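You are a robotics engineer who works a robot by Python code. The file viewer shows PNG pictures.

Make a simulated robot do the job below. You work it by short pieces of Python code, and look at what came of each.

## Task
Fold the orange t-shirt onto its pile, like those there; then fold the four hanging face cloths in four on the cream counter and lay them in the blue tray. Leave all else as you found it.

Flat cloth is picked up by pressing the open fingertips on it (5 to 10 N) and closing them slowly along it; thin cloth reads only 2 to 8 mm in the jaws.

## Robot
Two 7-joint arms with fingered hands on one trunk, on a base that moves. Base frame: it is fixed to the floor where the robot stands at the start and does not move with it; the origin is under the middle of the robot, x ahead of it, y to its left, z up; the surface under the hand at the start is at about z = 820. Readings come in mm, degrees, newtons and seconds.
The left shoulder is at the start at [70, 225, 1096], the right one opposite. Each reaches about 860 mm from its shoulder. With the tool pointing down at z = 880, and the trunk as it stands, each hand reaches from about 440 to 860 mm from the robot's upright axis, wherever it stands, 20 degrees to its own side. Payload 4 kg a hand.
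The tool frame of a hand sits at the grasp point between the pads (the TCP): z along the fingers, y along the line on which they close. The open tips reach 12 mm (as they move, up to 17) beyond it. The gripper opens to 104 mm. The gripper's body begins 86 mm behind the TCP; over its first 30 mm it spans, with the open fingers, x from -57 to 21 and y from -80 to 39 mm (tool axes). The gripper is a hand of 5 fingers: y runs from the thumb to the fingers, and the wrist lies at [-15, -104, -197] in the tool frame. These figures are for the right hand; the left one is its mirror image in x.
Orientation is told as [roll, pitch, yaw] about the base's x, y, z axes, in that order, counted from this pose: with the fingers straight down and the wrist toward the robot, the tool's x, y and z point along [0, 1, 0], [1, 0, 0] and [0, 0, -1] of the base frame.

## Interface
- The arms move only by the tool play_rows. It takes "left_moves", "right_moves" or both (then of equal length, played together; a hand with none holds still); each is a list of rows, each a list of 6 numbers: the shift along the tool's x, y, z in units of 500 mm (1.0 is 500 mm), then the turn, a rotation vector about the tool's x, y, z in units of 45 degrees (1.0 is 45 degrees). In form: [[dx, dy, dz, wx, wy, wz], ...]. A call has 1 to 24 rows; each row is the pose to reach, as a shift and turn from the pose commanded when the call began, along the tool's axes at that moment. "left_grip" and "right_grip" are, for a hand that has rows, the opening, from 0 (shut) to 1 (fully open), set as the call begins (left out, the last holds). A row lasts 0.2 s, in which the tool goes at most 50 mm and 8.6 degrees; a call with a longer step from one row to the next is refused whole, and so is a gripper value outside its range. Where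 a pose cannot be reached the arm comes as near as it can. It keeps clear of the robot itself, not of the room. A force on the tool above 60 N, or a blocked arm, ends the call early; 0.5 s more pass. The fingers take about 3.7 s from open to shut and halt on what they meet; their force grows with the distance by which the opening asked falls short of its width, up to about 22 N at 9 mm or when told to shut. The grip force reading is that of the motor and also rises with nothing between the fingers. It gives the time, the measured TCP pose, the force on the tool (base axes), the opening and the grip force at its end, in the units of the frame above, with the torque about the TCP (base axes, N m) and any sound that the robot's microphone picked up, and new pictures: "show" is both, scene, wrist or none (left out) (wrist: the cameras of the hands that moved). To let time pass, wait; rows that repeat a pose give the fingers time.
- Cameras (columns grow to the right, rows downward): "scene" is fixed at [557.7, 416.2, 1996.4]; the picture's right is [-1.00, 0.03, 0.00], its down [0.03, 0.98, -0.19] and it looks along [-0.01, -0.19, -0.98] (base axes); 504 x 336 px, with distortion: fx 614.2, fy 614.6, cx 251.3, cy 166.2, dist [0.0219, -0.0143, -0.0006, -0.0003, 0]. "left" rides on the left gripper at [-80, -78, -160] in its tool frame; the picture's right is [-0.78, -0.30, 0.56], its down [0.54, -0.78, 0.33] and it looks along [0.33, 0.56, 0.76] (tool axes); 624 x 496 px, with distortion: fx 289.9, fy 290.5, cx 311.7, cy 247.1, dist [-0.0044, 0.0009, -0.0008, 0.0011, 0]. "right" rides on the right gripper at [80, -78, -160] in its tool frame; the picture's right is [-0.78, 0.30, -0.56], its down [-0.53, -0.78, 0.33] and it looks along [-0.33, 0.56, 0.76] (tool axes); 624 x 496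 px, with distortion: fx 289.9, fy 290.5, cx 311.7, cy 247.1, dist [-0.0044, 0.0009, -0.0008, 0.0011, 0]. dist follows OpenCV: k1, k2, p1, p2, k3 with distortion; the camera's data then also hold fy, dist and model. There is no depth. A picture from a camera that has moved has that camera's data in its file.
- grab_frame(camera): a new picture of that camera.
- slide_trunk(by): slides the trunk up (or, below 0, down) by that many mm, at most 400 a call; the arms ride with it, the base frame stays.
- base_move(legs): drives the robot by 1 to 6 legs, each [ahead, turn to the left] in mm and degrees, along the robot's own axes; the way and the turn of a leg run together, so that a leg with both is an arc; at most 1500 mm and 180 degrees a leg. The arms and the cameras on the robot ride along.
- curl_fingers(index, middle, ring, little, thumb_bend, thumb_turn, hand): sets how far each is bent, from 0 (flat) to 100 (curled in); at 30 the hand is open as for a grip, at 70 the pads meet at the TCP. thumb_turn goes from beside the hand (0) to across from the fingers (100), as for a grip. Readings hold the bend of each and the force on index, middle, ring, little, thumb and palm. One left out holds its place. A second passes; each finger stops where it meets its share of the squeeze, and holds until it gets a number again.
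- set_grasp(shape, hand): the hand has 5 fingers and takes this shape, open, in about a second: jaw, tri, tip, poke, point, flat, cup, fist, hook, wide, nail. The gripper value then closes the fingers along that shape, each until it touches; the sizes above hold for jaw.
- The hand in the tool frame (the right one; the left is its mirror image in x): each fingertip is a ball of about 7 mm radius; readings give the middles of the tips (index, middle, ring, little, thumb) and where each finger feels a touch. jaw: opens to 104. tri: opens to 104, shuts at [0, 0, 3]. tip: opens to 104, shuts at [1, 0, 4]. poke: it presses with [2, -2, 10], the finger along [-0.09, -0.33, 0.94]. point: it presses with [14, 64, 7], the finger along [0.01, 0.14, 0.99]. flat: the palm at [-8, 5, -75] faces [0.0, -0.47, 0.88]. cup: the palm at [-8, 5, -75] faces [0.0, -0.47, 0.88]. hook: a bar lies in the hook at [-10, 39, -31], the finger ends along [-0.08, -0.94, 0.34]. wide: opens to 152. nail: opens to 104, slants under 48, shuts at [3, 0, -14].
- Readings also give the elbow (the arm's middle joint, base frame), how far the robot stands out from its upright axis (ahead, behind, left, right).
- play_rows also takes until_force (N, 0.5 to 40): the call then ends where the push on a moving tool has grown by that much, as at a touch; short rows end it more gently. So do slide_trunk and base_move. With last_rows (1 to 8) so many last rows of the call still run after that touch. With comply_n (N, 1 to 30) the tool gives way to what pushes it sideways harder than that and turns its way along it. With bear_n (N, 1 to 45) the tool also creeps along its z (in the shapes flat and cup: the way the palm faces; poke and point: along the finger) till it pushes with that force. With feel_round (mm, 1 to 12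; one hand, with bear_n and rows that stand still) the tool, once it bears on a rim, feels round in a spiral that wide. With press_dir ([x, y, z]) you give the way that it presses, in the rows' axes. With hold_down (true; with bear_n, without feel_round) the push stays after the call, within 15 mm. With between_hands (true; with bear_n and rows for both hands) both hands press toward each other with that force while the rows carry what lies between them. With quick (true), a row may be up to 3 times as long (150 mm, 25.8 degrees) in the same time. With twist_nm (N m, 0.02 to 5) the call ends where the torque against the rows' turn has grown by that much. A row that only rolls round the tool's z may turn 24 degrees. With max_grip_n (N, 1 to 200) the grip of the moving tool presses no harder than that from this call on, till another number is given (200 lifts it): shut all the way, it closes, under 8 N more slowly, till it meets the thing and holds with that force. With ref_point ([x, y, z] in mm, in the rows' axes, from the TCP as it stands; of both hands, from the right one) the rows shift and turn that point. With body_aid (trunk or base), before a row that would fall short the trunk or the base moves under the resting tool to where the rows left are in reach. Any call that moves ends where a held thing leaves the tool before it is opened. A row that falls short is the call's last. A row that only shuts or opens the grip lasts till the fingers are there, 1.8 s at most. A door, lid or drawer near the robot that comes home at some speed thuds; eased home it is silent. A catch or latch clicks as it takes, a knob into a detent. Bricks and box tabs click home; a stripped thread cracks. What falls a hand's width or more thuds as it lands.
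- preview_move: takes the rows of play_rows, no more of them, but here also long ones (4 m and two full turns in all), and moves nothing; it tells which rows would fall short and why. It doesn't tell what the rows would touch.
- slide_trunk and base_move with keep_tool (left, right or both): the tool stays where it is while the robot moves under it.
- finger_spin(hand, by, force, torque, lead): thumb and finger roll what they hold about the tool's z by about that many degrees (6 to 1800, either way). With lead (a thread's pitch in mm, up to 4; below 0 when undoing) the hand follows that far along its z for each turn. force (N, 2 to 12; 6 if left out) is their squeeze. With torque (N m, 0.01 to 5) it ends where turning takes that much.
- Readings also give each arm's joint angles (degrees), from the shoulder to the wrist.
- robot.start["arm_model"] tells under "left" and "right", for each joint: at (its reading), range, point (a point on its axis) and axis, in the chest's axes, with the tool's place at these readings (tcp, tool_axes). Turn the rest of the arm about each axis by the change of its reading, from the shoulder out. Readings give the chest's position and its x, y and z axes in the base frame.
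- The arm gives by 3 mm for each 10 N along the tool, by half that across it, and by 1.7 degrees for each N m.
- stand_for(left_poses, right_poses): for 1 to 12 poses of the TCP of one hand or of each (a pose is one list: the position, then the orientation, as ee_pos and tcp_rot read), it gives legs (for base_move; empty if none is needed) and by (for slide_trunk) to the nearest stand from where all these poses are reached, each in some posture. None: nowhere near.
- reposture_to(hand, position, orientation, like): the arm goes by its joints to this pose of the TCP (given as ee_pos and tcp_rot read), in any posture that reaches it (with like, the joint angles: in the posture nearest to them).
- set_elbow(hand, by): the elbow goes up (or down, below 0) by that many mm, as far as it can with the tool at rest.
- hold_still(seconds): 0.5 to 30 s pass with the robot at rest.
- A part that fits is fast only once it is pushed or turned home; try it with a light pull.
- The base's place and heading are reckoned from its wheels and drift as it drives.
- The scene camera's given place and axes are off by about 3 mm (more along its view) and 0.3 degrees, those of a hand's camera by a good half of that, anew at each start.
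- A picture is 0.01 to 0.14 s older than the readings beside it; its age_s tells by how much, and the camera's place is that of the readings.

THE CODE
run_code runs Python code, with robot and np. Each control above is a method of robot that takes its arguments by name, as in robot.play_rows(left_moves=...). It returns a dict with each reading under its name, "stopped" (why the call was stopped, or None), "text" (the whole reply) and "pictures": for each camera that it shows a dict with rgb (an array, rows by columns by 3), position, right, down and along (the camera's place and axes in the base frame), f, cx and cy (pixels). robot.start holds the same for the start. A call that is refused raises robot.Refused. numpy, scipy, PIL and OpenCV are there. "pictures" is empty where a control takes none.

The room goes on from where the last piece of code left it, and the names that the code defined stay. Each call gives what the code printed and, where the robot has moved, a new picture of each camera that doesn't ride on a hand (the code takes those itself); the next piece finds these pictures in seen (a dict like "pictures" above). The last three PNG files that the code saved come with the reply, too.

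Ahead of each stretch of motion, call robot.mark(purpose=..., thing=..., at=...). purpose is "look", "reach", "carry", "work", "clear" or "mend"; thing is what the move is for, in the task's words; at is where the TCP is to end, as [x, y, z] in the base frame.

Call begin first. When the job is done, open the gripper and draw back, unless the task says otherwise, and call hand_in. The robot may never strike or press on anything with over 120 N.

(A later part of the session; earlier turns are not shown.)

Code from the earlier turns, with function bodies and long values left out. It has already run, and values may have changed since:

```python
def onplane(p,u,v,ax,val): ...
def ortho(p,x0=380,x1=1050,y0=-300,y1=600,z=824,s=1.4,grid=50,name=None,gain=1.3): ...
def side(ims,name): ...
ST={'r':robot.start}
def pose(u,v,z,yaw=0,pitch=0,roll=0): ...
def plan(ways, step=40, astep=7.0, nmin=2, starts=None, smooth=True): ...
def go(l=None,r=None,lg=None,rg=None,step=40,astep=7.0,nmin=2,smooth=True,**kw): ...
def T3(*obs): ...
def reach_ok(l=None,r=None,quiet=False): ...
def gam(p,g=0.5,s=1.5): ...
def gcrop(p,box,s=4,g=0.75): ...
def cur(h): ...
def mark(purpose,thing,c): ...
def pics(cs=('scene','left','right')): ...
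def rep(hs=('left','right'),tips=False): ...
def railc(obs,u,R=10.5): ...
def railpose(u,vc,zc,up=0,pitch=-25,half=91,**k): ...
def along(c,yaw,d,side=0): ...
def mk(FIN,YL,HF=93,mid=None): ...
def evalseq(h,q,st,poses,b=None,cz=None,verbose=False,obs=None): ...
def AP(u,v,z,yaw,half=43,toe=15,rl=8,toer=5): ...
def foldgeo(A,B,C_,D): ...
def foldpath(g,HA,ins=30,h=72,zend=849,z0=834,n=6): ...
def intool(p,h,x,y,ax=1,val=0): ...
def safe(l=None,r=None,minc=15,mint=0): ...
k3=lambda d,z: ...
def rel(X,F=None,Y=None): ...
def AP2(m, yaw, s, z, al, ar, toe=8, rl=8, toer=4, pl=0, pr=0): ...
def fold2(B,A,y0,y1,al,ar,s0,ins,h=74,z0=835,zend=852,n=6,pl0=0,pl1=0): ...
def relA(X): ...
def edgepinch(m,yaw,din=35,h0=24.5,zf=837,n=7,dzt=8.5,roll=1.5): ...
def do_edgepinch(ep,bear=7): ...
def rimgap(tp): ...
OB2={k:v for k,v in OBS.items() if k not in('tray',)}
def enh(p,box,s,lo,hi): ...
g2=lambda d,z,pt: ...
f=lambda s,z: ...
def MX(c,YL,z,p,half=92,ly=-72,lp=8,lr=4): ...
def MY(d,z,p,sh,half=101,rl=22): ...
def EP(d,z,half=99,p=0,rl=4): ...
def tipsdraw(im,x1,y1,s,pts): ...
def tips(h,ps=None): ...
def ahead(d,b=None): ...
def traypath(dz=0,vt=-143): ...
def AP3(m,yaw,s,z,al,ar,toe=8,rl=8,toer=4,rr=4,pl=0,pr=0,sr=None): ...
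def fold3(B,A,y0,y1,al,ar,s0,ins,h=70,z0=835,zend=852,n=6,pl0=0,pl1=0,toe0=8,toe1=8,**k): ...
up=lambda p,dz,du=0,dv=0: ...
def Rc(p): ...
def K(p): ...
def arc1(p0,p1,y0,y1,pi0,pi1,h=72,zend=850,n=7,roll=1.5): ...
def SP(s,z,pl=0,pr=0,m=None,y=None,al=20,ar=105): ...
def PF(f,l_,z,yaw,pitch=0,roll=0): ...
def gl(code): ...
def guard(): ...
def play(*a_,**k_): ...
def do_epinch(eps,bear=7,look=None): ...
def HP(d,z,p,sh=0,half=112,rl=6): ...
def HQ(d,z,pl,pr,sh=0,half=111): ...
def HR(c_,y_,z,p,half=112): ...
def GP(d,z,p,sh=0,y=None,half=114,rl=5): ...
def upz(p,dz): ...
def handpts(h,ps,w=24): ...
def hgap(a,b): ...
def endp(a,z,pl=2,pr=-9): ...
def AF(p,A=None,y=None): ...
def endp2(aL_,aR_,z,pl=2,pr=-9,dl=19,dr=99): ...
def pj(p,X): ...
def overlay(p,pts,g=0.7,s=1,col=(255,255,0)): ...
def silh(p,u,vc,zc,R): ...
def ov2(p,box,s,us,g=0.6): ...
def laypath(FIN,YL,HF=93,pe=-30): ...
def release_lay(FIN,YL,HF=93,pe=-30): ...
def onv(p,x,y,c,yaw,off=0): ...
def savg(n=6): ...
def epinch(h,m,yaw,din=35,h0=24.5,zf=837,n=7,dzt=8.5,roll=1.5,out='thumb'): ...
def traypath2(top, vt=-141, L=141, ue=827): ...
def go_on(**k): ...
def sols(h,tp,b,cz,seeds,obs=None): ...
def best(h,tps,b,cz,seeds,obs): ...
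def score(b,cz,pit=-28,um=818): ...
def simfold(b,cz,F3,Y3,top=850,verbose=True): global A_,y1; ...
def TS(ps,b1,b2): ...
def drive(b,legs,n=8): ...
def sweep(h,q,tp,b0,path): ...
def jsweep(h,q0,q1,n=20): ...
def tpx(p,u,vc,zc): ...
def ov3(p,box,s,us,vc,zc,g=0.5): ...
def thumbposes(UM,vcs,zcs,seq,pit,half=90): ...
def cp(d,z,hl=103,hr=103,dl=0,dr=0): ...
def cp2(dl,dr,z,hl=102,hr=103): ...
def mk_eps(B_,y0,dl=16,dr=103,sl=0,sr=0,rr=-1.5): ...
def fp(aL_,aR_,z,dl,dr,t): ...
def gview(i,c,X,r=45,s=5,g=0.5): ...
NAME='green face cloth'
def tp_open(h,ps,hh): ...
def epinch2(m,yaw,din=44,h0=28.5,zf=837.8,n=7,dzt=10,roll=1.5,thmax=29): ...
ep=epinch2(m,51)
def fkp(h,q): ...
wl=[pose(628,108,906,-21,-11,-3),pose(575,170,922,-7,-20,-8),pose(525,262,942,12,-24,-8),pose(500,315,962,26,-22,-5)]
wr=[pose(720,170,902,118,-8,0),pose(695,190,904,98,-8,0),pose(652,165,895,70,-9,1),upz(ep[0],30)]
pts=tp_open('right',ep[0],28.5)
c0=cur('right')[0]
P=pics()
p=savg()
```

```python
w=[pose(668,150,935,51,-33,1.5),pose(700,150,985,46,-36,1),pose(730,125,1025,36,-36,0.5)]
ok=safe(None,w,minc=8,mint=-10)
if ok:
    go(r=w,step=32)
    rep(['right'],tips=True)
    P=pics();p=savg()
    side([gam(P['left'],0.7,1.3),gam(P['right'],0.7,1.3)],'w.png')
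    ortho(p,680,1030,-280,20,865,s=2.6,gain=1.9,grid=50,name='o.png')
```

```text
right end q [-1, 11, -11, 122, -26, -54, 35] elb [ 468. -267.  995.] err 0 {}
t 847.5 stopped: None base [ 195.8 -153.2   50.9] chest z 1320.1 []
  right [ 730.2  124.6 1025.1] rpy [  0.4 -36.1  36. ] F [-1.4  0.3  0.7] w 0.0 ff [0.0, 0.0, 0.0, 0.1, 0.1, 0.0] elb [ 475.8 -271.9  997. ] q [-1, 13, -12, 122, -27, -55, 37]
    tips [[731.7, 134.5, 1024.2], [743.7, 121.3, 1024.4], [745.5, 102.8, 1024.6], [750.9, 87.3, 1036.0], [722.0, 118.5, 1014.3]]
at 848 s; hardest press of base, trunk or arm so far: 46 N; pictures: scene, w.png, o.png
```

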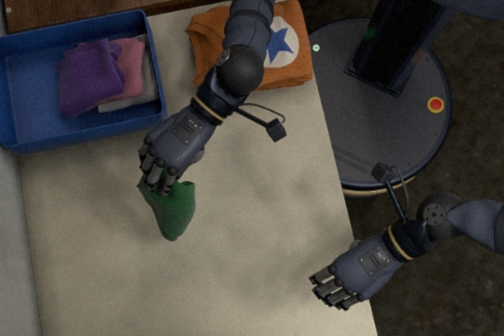

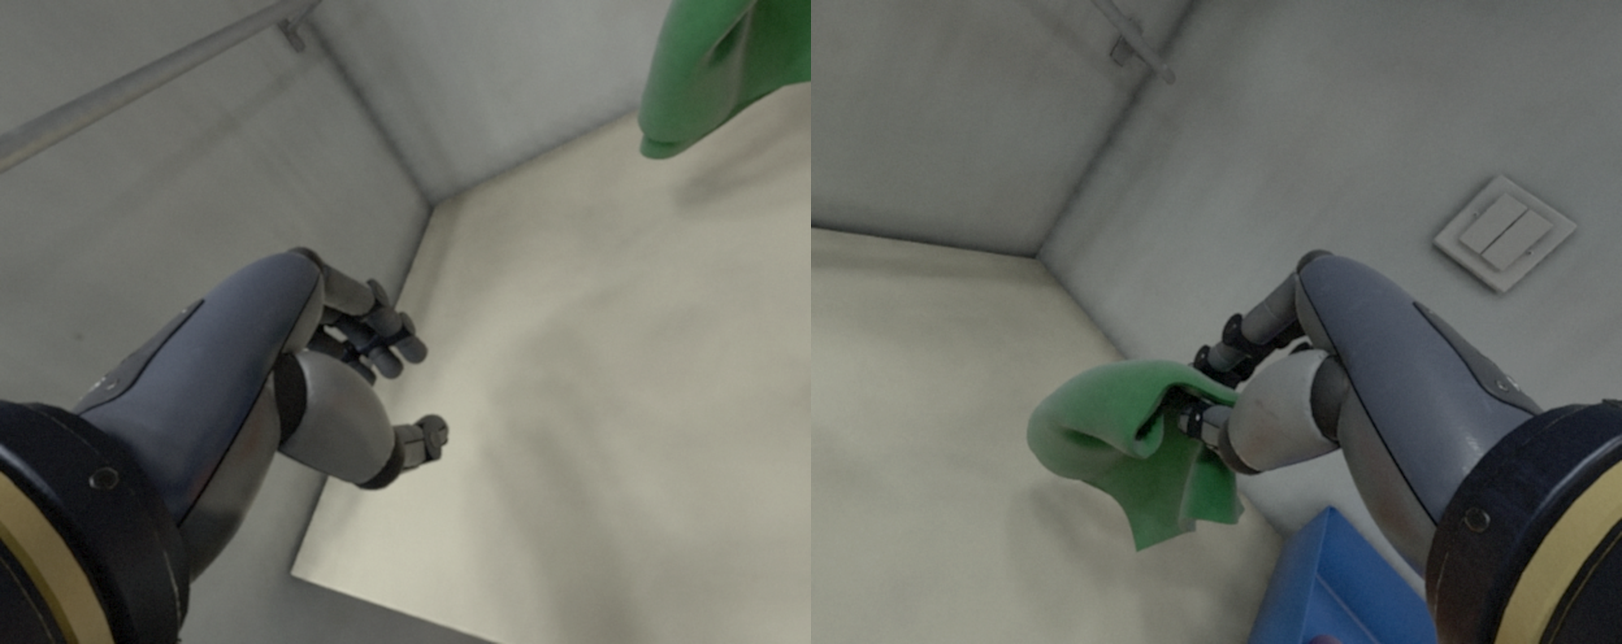

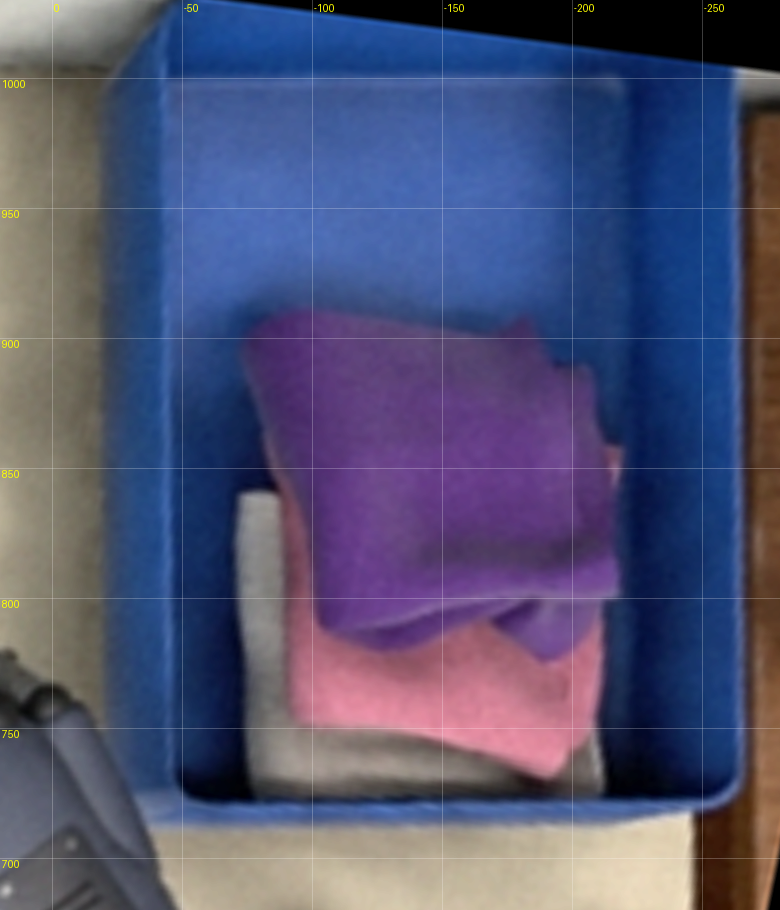

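```python
pl_,pr_=P['left'],P['right']
print('switch',onplane(pr_,532,179,0,1018))
print('far-left',T3((pl_,655/1.3,155/1.3),(p,172,240)))
gcrop(p,(110,150,230,260),8,0.6).save('z.png')
gcrop(pr_,(150,260,360,440),4.5,0.55).save('z2.png')
for z in (900,920,940,960): print(z,onplane(pr_,326/1.3,549/1.3,2,z),onplane(p,139,183,2,z))
```

```text
switch [1018.    58.7 1243.3]
far-left (array([743.8, 195.8, 901.1]), [3.2, 3.2])
900 [754.2  94.1 900. ] [783.5  85.6 900. ]
920 [735.1  94.2 920. ] [780.5  89.7 920. ]
940 [716.1  94.4 940. ] [777.6  93.8 940. ]
960 [697.1  94.5 960. ] [774.7  97.9 960. ]
at 848 s; hardest press of base, trunk or arm so far: 46 N; pictures: z.png, z2.png
```

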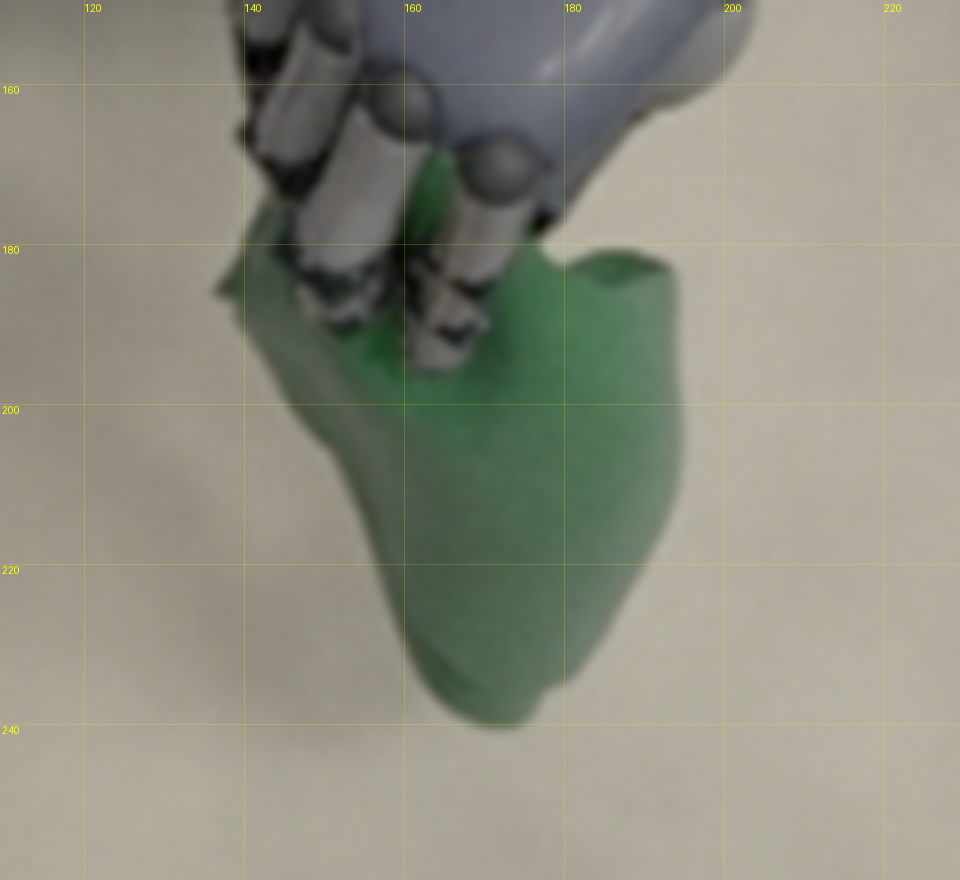

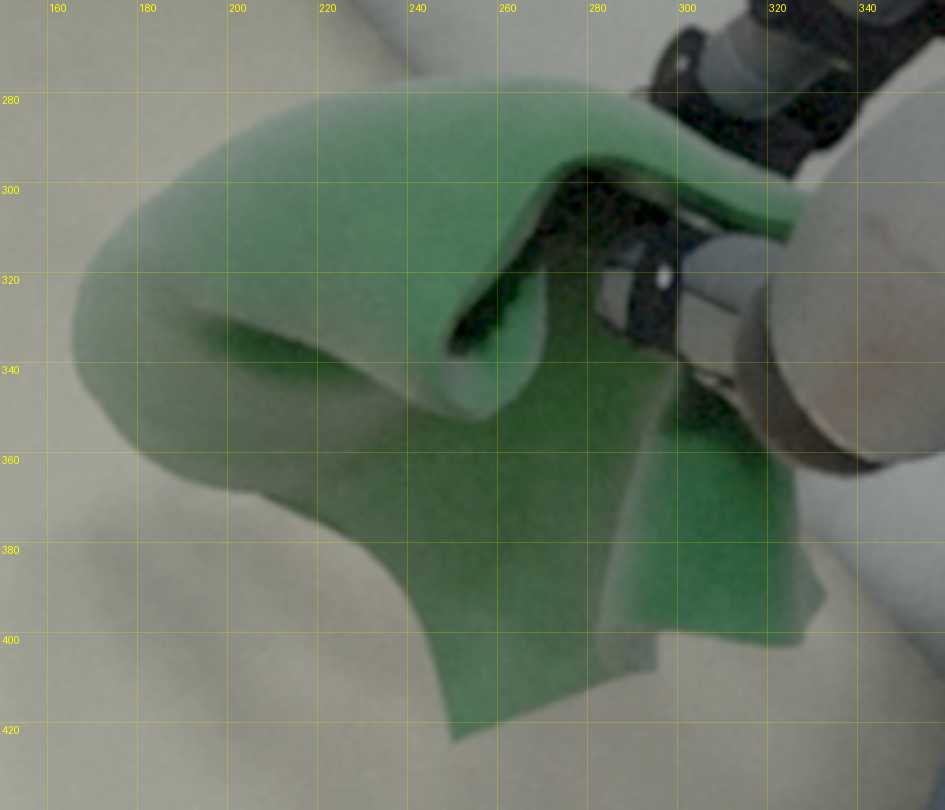

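```python
vt=-143
tp=[pose(795,50,1078,16,-36),pose(868,-105,1088,2,-41),pose(935,vt,1040,0,-43),pose(954,vt,990,0,-43),pose(950,vt,950,0,-41),pose(925,vt,932,0,-34),pose(895,vt,915,0,-22),pose(870,vt,900,0,-11)]
o,Q=evalseq('right',ST['r']['right_joint angles'],cur('right'),tp,verbose=True,obs=OB2)
print([rimgap(x) for x in tp[2:]],reach_ok(None,tp))
pl=plan({'right':tp[:4]},step=42)['right']
for x in pl: print(np.round(x[0]),end=' ')
```

```text
r [ 795.   50. 1078.] (0, 18, 35, 'torso') [4, 10, -4, 126, -34, -71, 37] [ 484. -242.  997.]
   r [ 868. -105. 1088.] (0, 14, 38, 'torso') [-7, 17, 17, 129, -30, -65, 42] [ 482. -324. 1007.]
   r [ 935. -143. 1040.] (0, 17, 45, 'fan') [-8, 20, 23, 114, -31, -50, 50] [ 491. -337. 1013.]
   r [ 954. -143.  990.] (0, 33, 44, 'fan') [-7, 17, 23, 104, -37, -41, 55] [ 486. -322. 1008.]
   r [ 950. -143.  950.] (0, 38, 46, 'fan') [-7, 15, 23, 99, -41, -37, 58] [ 475. -315. 1003.]
   r [ 925. -143.  932.] (0, 39, 50, 'fan') [-9, 16, 21, 103, -32, -44, 54] [ 471. -329. 1006.]
   r [ 895. -143.  915.] (0, 37, 47, 'fan') [-11, 19, 20, 107, -18, -57, 47] [ 479. -343. 1012.]
   r [ 870. -143.  900.] (0, 36, 41, 'fan') [-10, 21, 20, 108, -7, -67, 42] [ 489. -346. 1015.]
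[153, 105, 73, 77, 82, 77] True
[ 742.  114. 1037.] [ 764.   91. 1058.] [ 784.   66. 1074.] [ 803.   36. 1080.] [ 819.   -2. 1083.] [ 834.  -43. 1086.] [ 851.  -80. 1088.] [ 871. -108. 1088.] [ 902. -130. 1072.] [ 932. -143. 1044.] [ 949. -143. 1011.] [ 954. -143.  990.]
at 848 s; hardest press of base, trunk or arm so far: 46 N; pictures: scene
```

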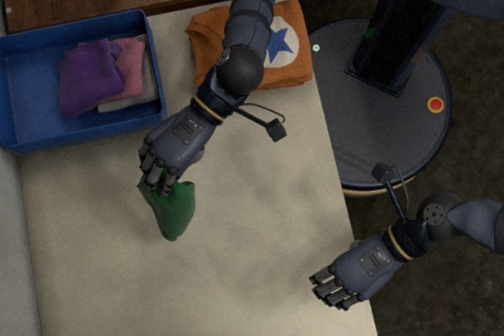

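```python
tp=[pose(795,50,1078,16,-36),pose(862,-105,1088,2,-40),pose(922,vt,1042,0,-42),pose(941,vt,985,0,-42)]
mark('carry',NAME,pose(866,vt,900))
go(r=tp,step=42)
rep(['right'])
P=pics();p=savg()
side([gam(P['left'],0.7,1.3),gam(P['right'],0.6,1.3)],'w.png')
ortho(p,680,1030,-280,20,865,s=2.6,gain=1.9,grid=50,name='o.png')
```

```text
t 851.2 stopped: None base [ 195.8 -153.2   50.9] chest z 1320.6 []
  right [ 940.8 -142.1  983.9] rpy [  0.2 -41.8  -0.2] F [0.2 1.2 1.9] w 0.0 ff [0.0, 0.0, 0.0, 0.0, 0.0, 0.0] elb [ 477.5 -327.6 1009. ] q [-9, 17, 22, 106, -37, -43, 56]
at 851 s; hardest press of base, trunk or arm so far: 46 N; pictures: scene, w.png, o.png
```

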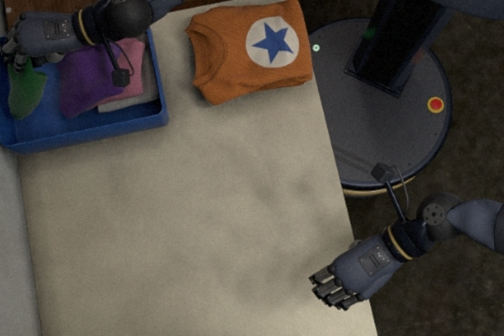

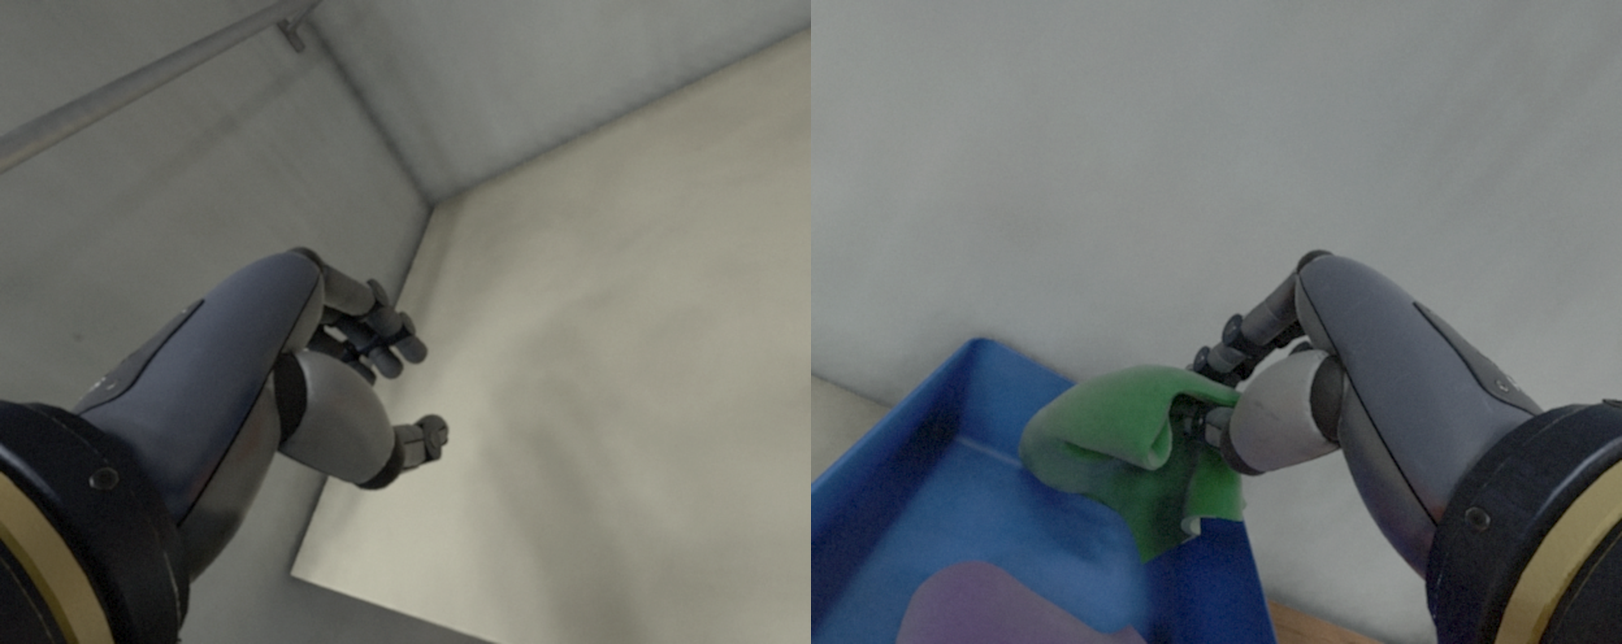

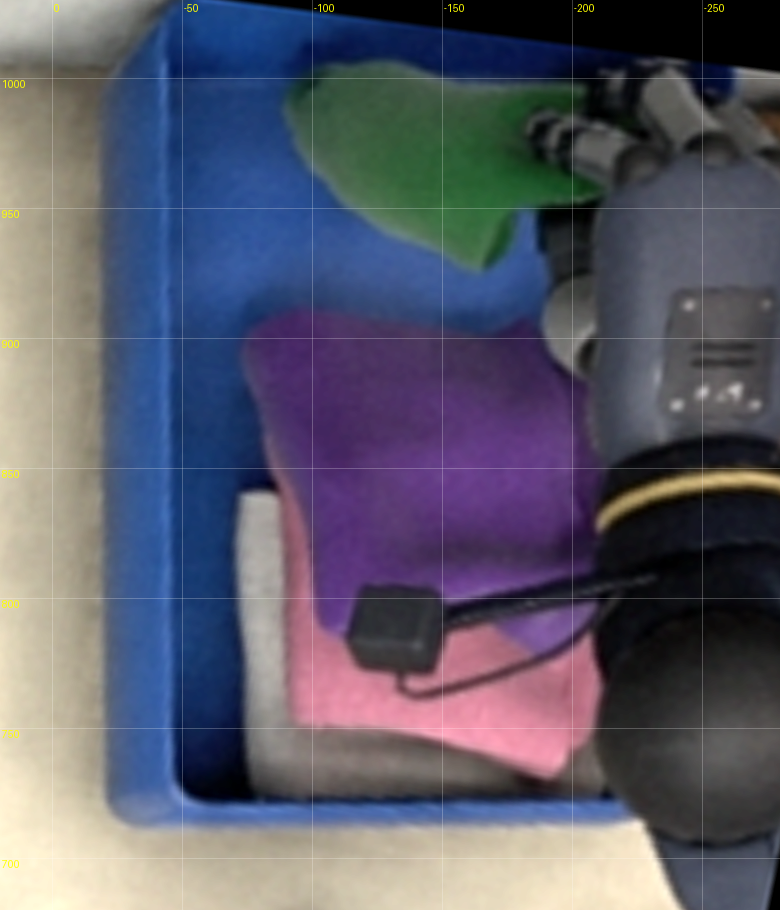

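```python
tp=[pose(942,vt,950,0,-41),pose(919,vt,937,0,-35),pose(893,vt,925,0,-27),pose(873,vt,912,0,-18),pose(858,vt,901,0,-10)]
o,Q=evalseq('right',ST['r']['right_joint angles'],cur('right'),tp,verbose=True,obs=OB2)
print([rimgap(x) for x in tp])
if reach_ok(None,tp):
    go(r=tp,step=20)
    rep(['right'],tips=True)
    P=pics();p=savg()
    gam(P['right'],0.55,1.8).save('w.png')
    ortho(p,680,1030,-280,20,865,s=2.6,gain=1.9,grid=50,name='o.png')
```

```text
r [ 942. -143.  950.] (0, 38, 50, 'fan') [-8, 15, 22, 101, -41, -38, 59] [ 470. -320. 1004.]
   r [ 919. -143.  937.] (0, 39, 51, 'torso') [-11, 16, 21, 104, -33, -45, 55] [ 466. -333. 1007.]
   r [ 893. -143.  925.] (0, 36, 53, 'torso') [-12, 17, 20, 108, -24, -53, 50] [ 466. -344. 1011.]
   r [ 873. -143.  912.] (0, 34, 51, 'fan') [-12, 19, 19, 110, -14, -62, 46] [ 474. -350. 1014.]
   r [ 858. -143.  901.] (0, 34, 45, 'fan') [-11, 21, 20, 110, -7, -69, 42] [ 484. -350. 1016.]
[71, 76, 77, 74, 72]
t 853.4 stopped: None base [ 195.8 -153.1   50.9] chest z 1321.0 []
  right [ 858.3 -143.4  902. ] rpy [ -0.  -10.4   0.2] F [3.9 1.4 1.9] w 0.0 ff [0.0, 0.1, 0.0, 0.0, 0.0, 0.2] elb [ 483.3 -351.5 1018. ] q [-12, 21, 20, 110, -7, -68, 43]
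    tips [[861.4, -136.1, 898.4], [864.3, -153.4, 897.3], [855.9, -170.0, 901.1], [858.4, -185.6, 914.4], [842.2, -146.5, 895.4]]
at 854 s; hardest press of base, trunk or arm so far: 46 N; pictures: scene, w.png, o.png
```

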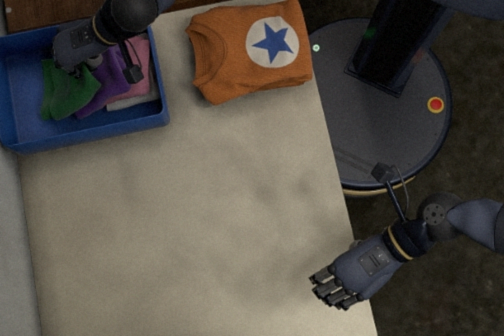

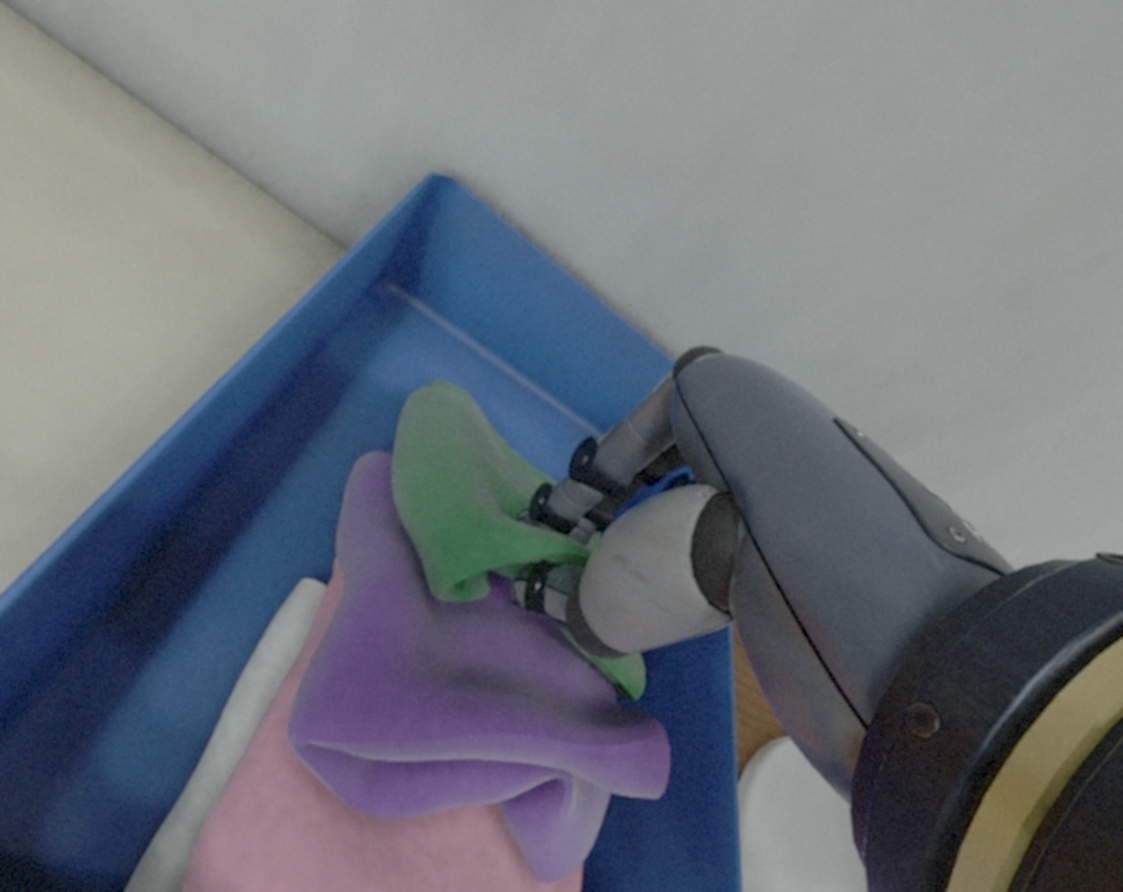

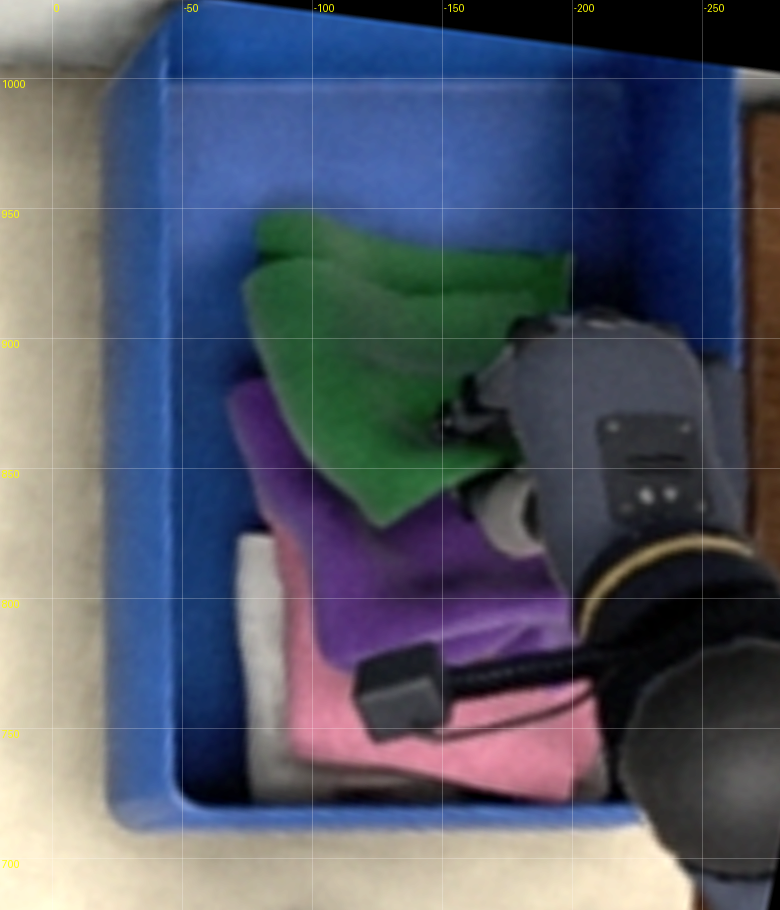

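```python
mark('clear',NAME,pose(836,vt,905))
go(r=[pose(852,vt,895,0,-7),pose(836,vt,896,0,-2)],rg=0.45,nmin=8)
rep(['right'],tips=True)
P=pics();p=savg()
gam(P['right'],0.55,1.8).save('w.png')
ortho(p,680,1030,-280,20,865,s=2.6,gain=1.9,grid=50,name='o.png')
```

```text
t 855.6 stopped: None base [ 195.8 -153.2   50.9] chest z 1321.0 []
  right [ 836.3 -143.   896. ] rpy [ 0.1 -1.8 -0.2] F [2.  0.8 0.1] w 48.3 ff [0.1, 0.1, 0.0, 0.0, 0.1, 0.0] elb [ 491.  -349.2 1019. ] q [-11, 22, 21, 111, 0, -77, 40]
    tips [[867.2, -137.4, 893.4], [866.6, -153.9, 892.7], [866.9, -170.5, 897.2], [868.9, -186.4, 909.1], [803.0, -142.9, 891.5]]
at 856 s; hardest press of base, trunk or arm so far: 46 N; pictures: scene, w.png, o.png
```

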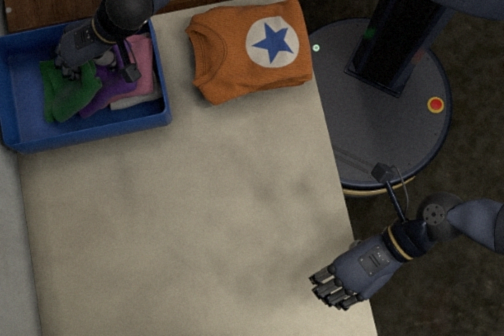

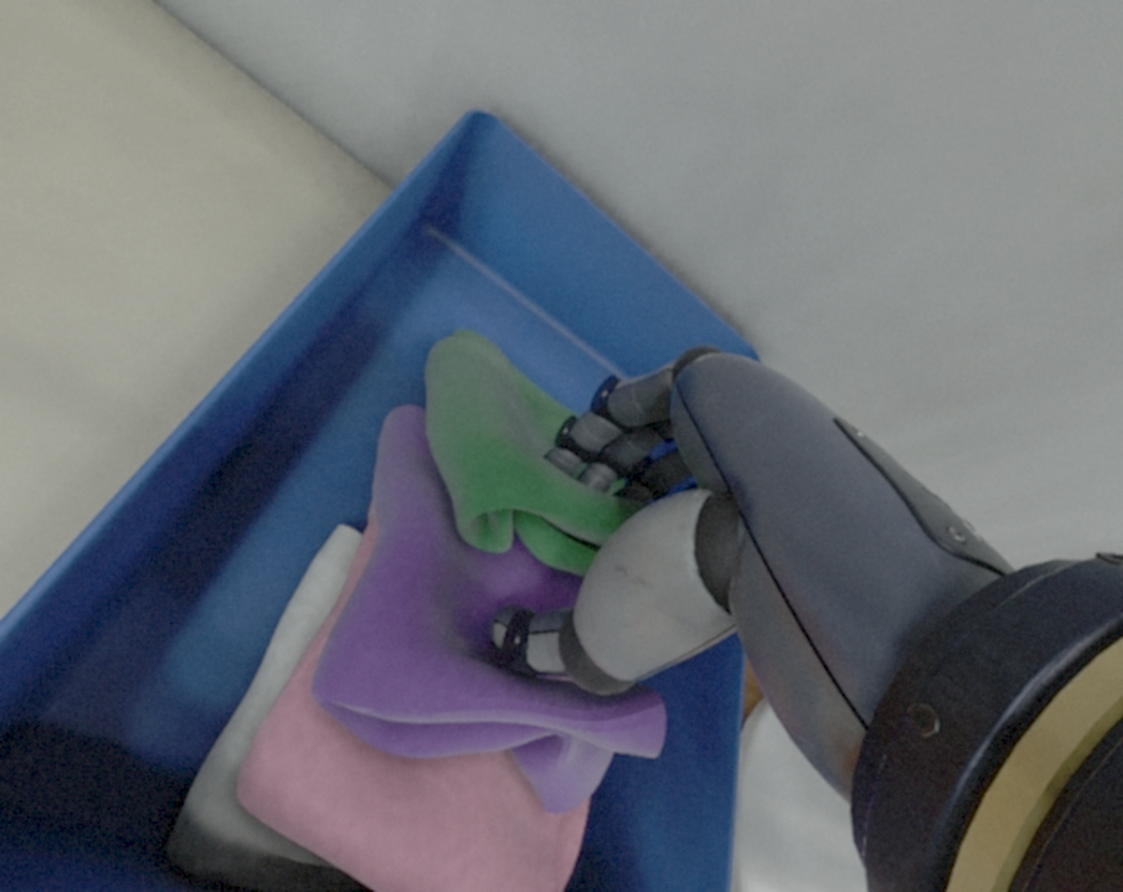

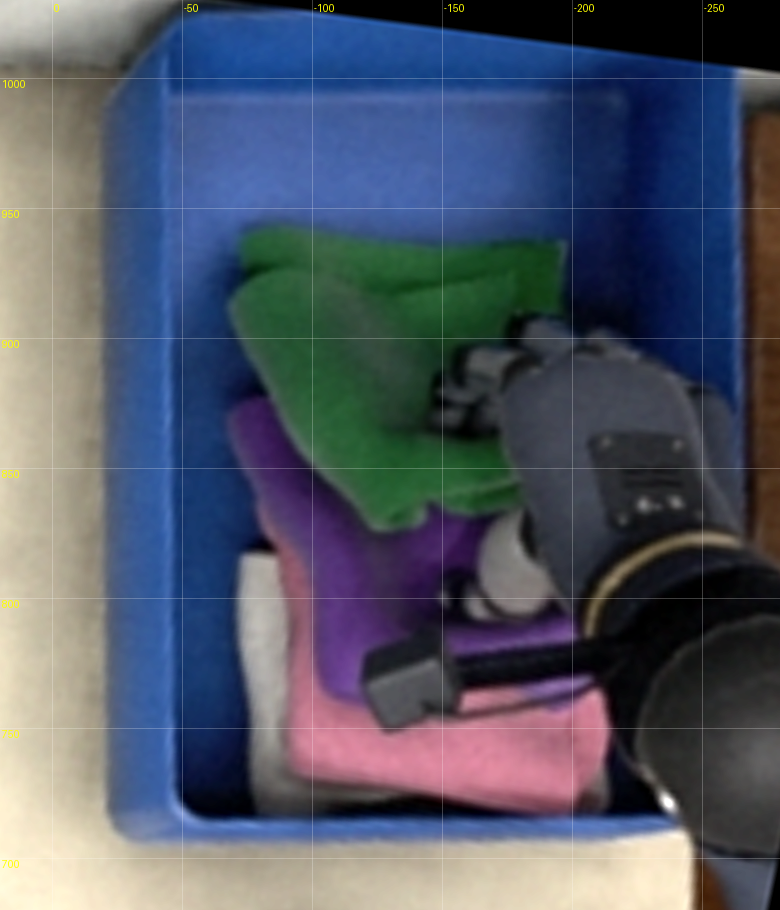

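```python
mark('mend','face cloths in the blue tray',pose(874,vt,887))
go(r=[pose(838,vt,888,0,-2),pose(856,vt,887,0,-2)],step=7)
rep(['right'],tips=True)
P=pics();p=savg()
gam(P['right'],0.55,1.8).save('w.png')
ortho(p,680,1030,-280,20,865,s=2.6,gain=1.9,grid=50,name='o.png')
```

```text
t 857.2 stopped: None base [ 195.8 -153.2   50.9] chest z 1321.0 []
  right [ 854.9 -143.4  887.3] rpy [ 0.  -1.7 -0.2] F [-0.7  2.3  1.2] w 47.3 ff [0.0, 0.0, 0.1, 0.0, 0.0, 0.1] elb [ 502.8 -342.6 1020. ] q [-9, 23, 21, 107, 1, -74, 39]
    tips [[884.9, -137.1, 884.1], [885.1, -154.3, 884.0], [885.4, -170.9, 888.5], [887.4, -186.8, 900.4], [822.8, -143.7, 883.4]]
at 858 s; hardest press of base, trunk or arm so far: 46 N; pictures: scene, w.png, o.png
```

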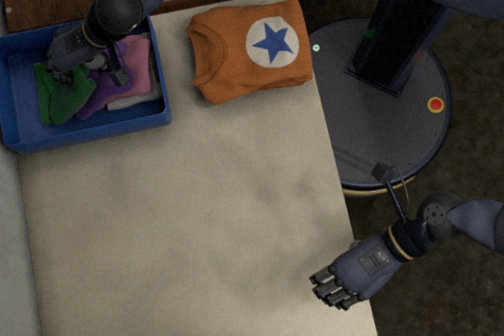

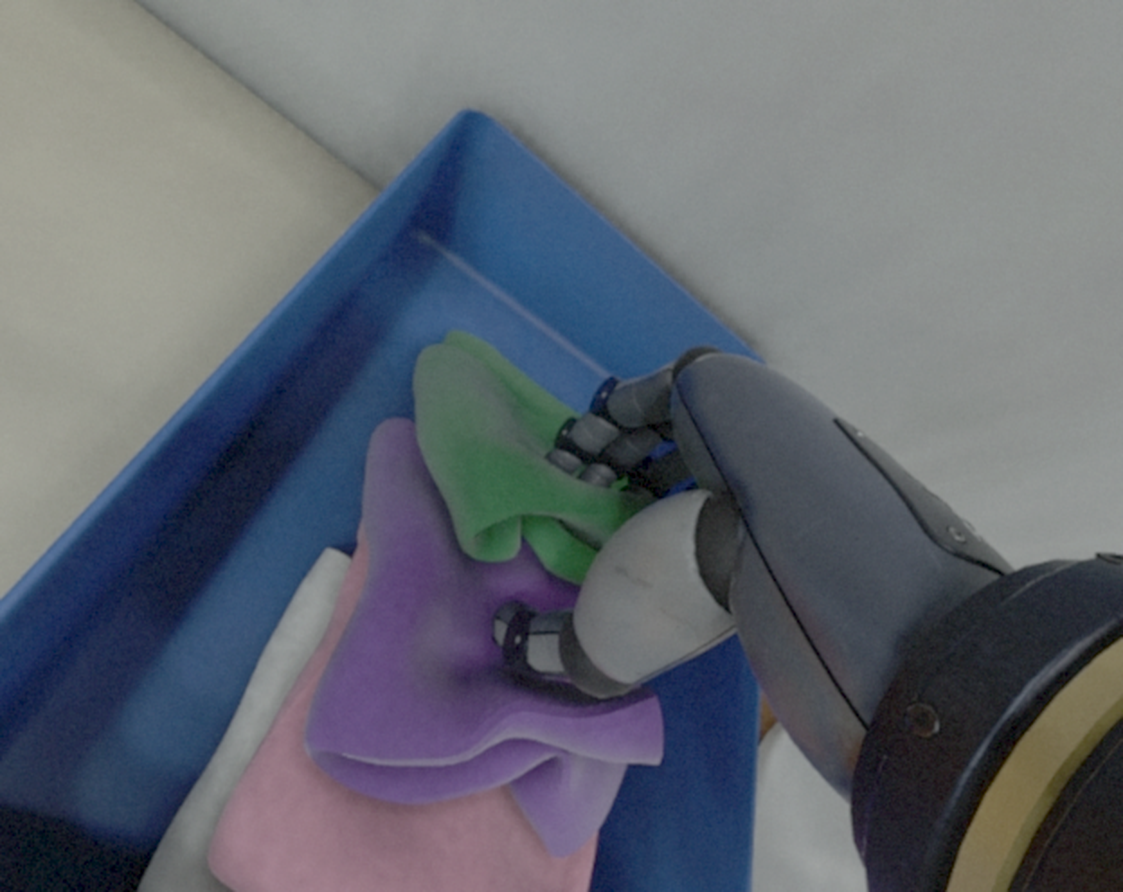

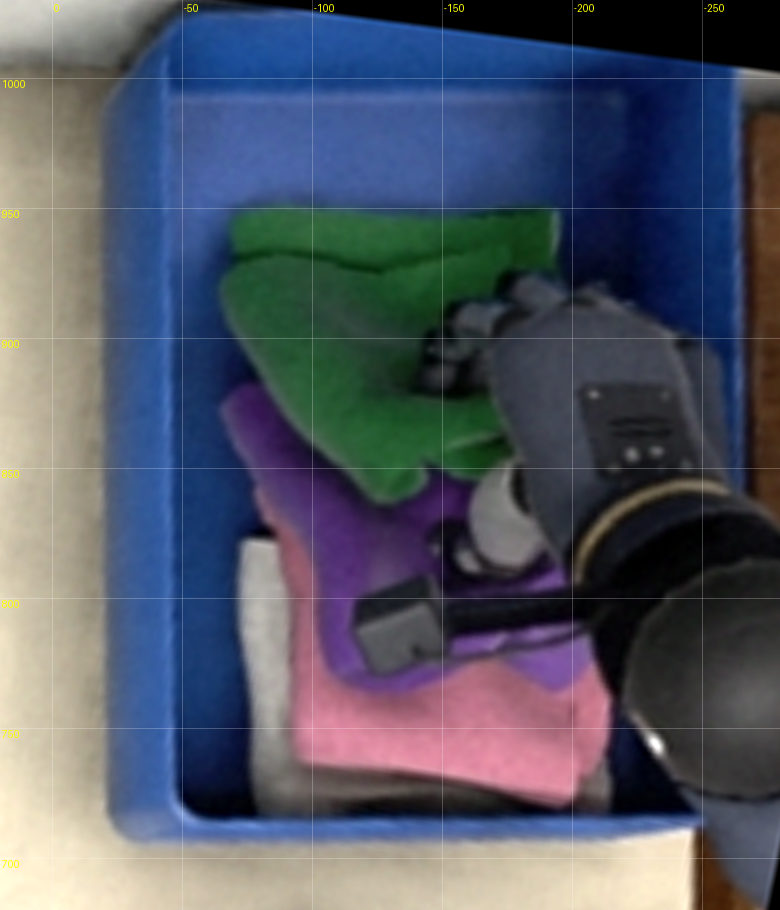

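```python
go(r=[pose(868,vt,885,0,-2),pose(882,vt,884,0,-2)],step=7)
rep(['right'],tips=True)
P=pics();p=savg()
gam(P['right'],0.55,1.8).save('w.png')
ortho(p,680,1030,-280,20,865,s=2.6,gain=1.9,grid=50,name='o.png')
```

```text
t 859.6 stopped: None base [ 195.8 -153.2   50.9] chest z 1321.0 []
  right [ 882.7 -142.7  883.8] rpy [ 0.  -2.2  0.3] F [0.1 0.5 0.3] w 46.2 ff [0.0, 0.0, 0.1, 0.1, 0.1, 0.1] elb [ 521.8 -335.7 1024. ] q [-5, 25, 21, 101, 2, -72, 38]
    tips [[912.7, -136.2, 880.9], [913.1, -153.4, 880.8], [913.5, -170.0, 885.3], [915.5, -185.9, 897.2], [851.2, -142.8, 879.1]]
at 861 s; hardest press of base, trunk or arm so far: 46 N; pictures: scene, w.png, o.png
```

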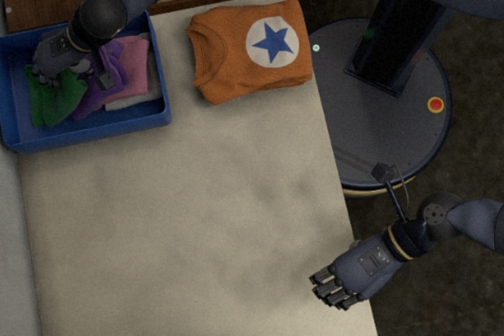

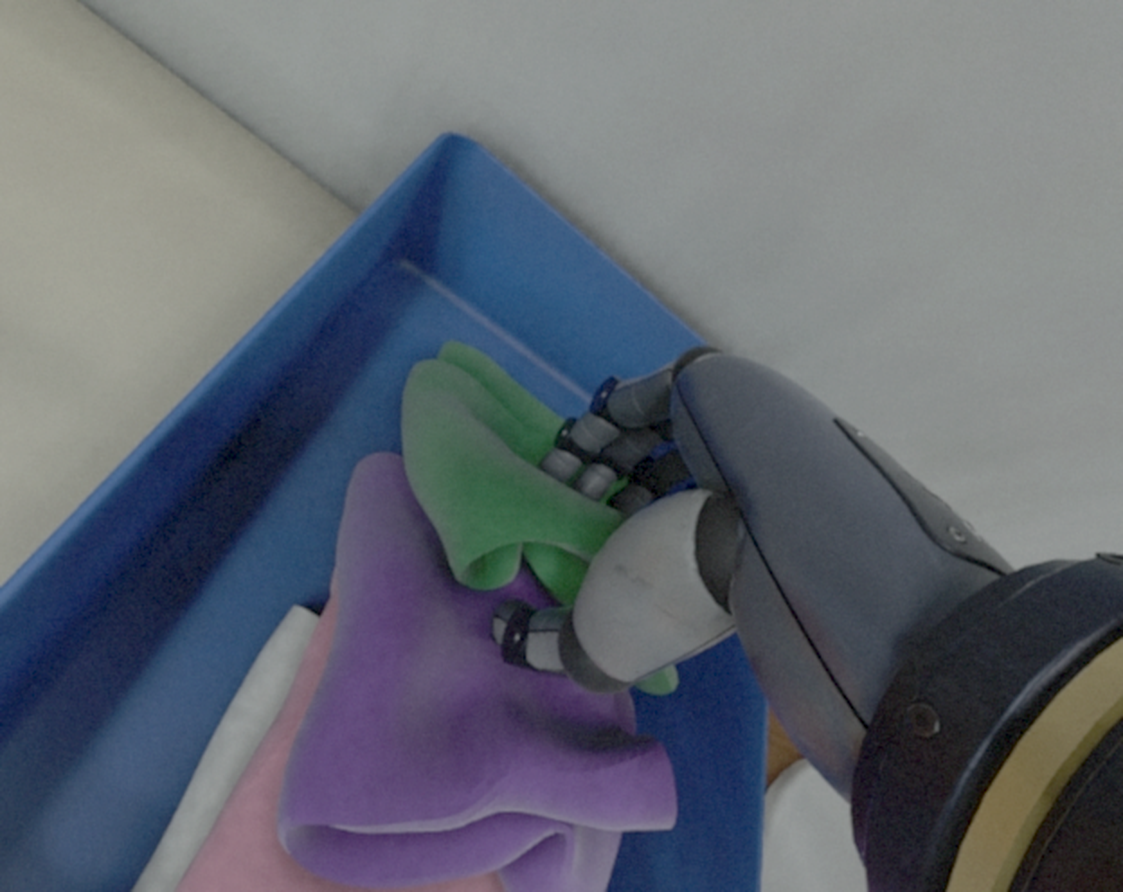

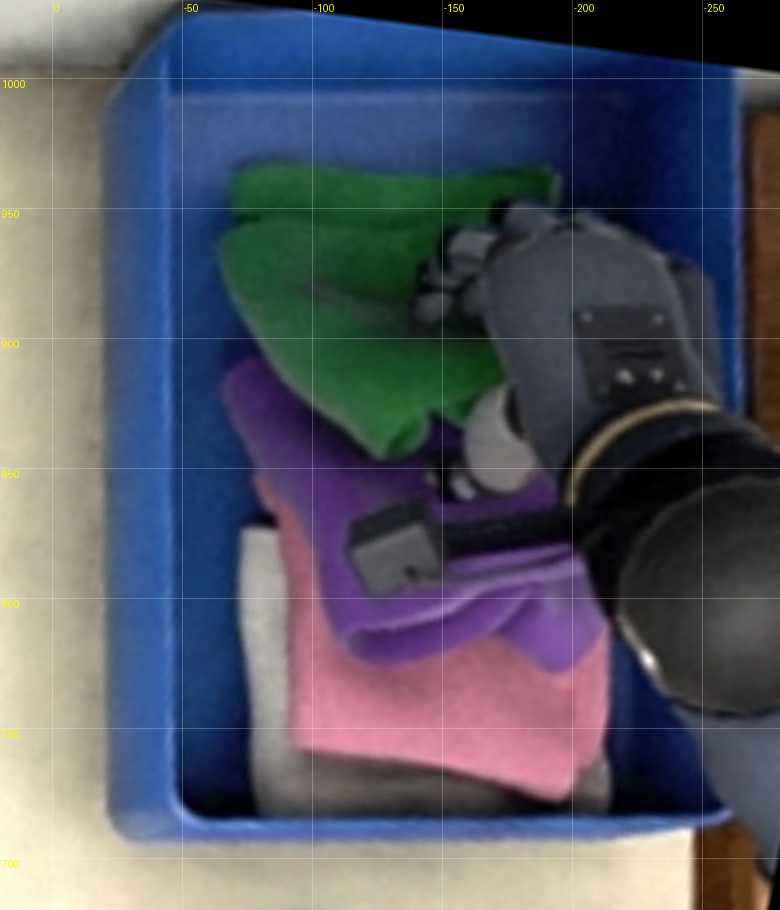

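```python
w=[pose(880,vt,908,0,-3),pose(850,vt+8,960,0,-5),pose(800,vt+25,1000,0,-8)]
o,Q=evalseq('right',ST['r']['right_joint angles'],cur('right'),w,verbose=True,obs=OB2);print([rimgap(x) for x in w])
if reach_ok(None,w):
    mark('clear',NAME,w[-1])
    go_on(r=w,step=30)
    rep(['right'])
    P=pics();p=savg()
    gam(P['right'],0.55,1.8).save('w.png')
    ortho(p,680,1030,-280,20,865,s=2.6,gain=1.9,grid=50,name='o.png')
```

```text
r [ 880. -143.  908.] (0, 39, 21, 'fan') [-5, 25, 21, 105, 2, -75, 38] [ 524. -339. 1025.]
   r [ 850. -135.  960.] (1, 27, 28, 'fan') [-6, 25, 21, 117, 0, -85, 39] [ 519. -342. 1024.]
   r [ 800. -118. 1000.] (0, 15, 51, 'fan') [-7, 22, 17, 129, -6, -93, 41] [ 503. -339. 1018.]
[106, 105, 110]
t 863.4 stopped: None base [ 195.8 -153.2   50.9] chest z 1320.5 []
  right [ 799.3 -117.5  999.5] rpy [-0.1 -8.1 -0.2] F [1.  0.3 0.4] w 46.2 ff [0.0, 0.0, 0.0, 0.0, 0.0, 0.0] elb [ 504.9 -342.1 1020. ] q [-8, 23, 17, 130, -5, -94, 42]
at 863 s; hardest press of base, trunk or arm so far: 46 N; pictures: scene, w.png, o.png
```

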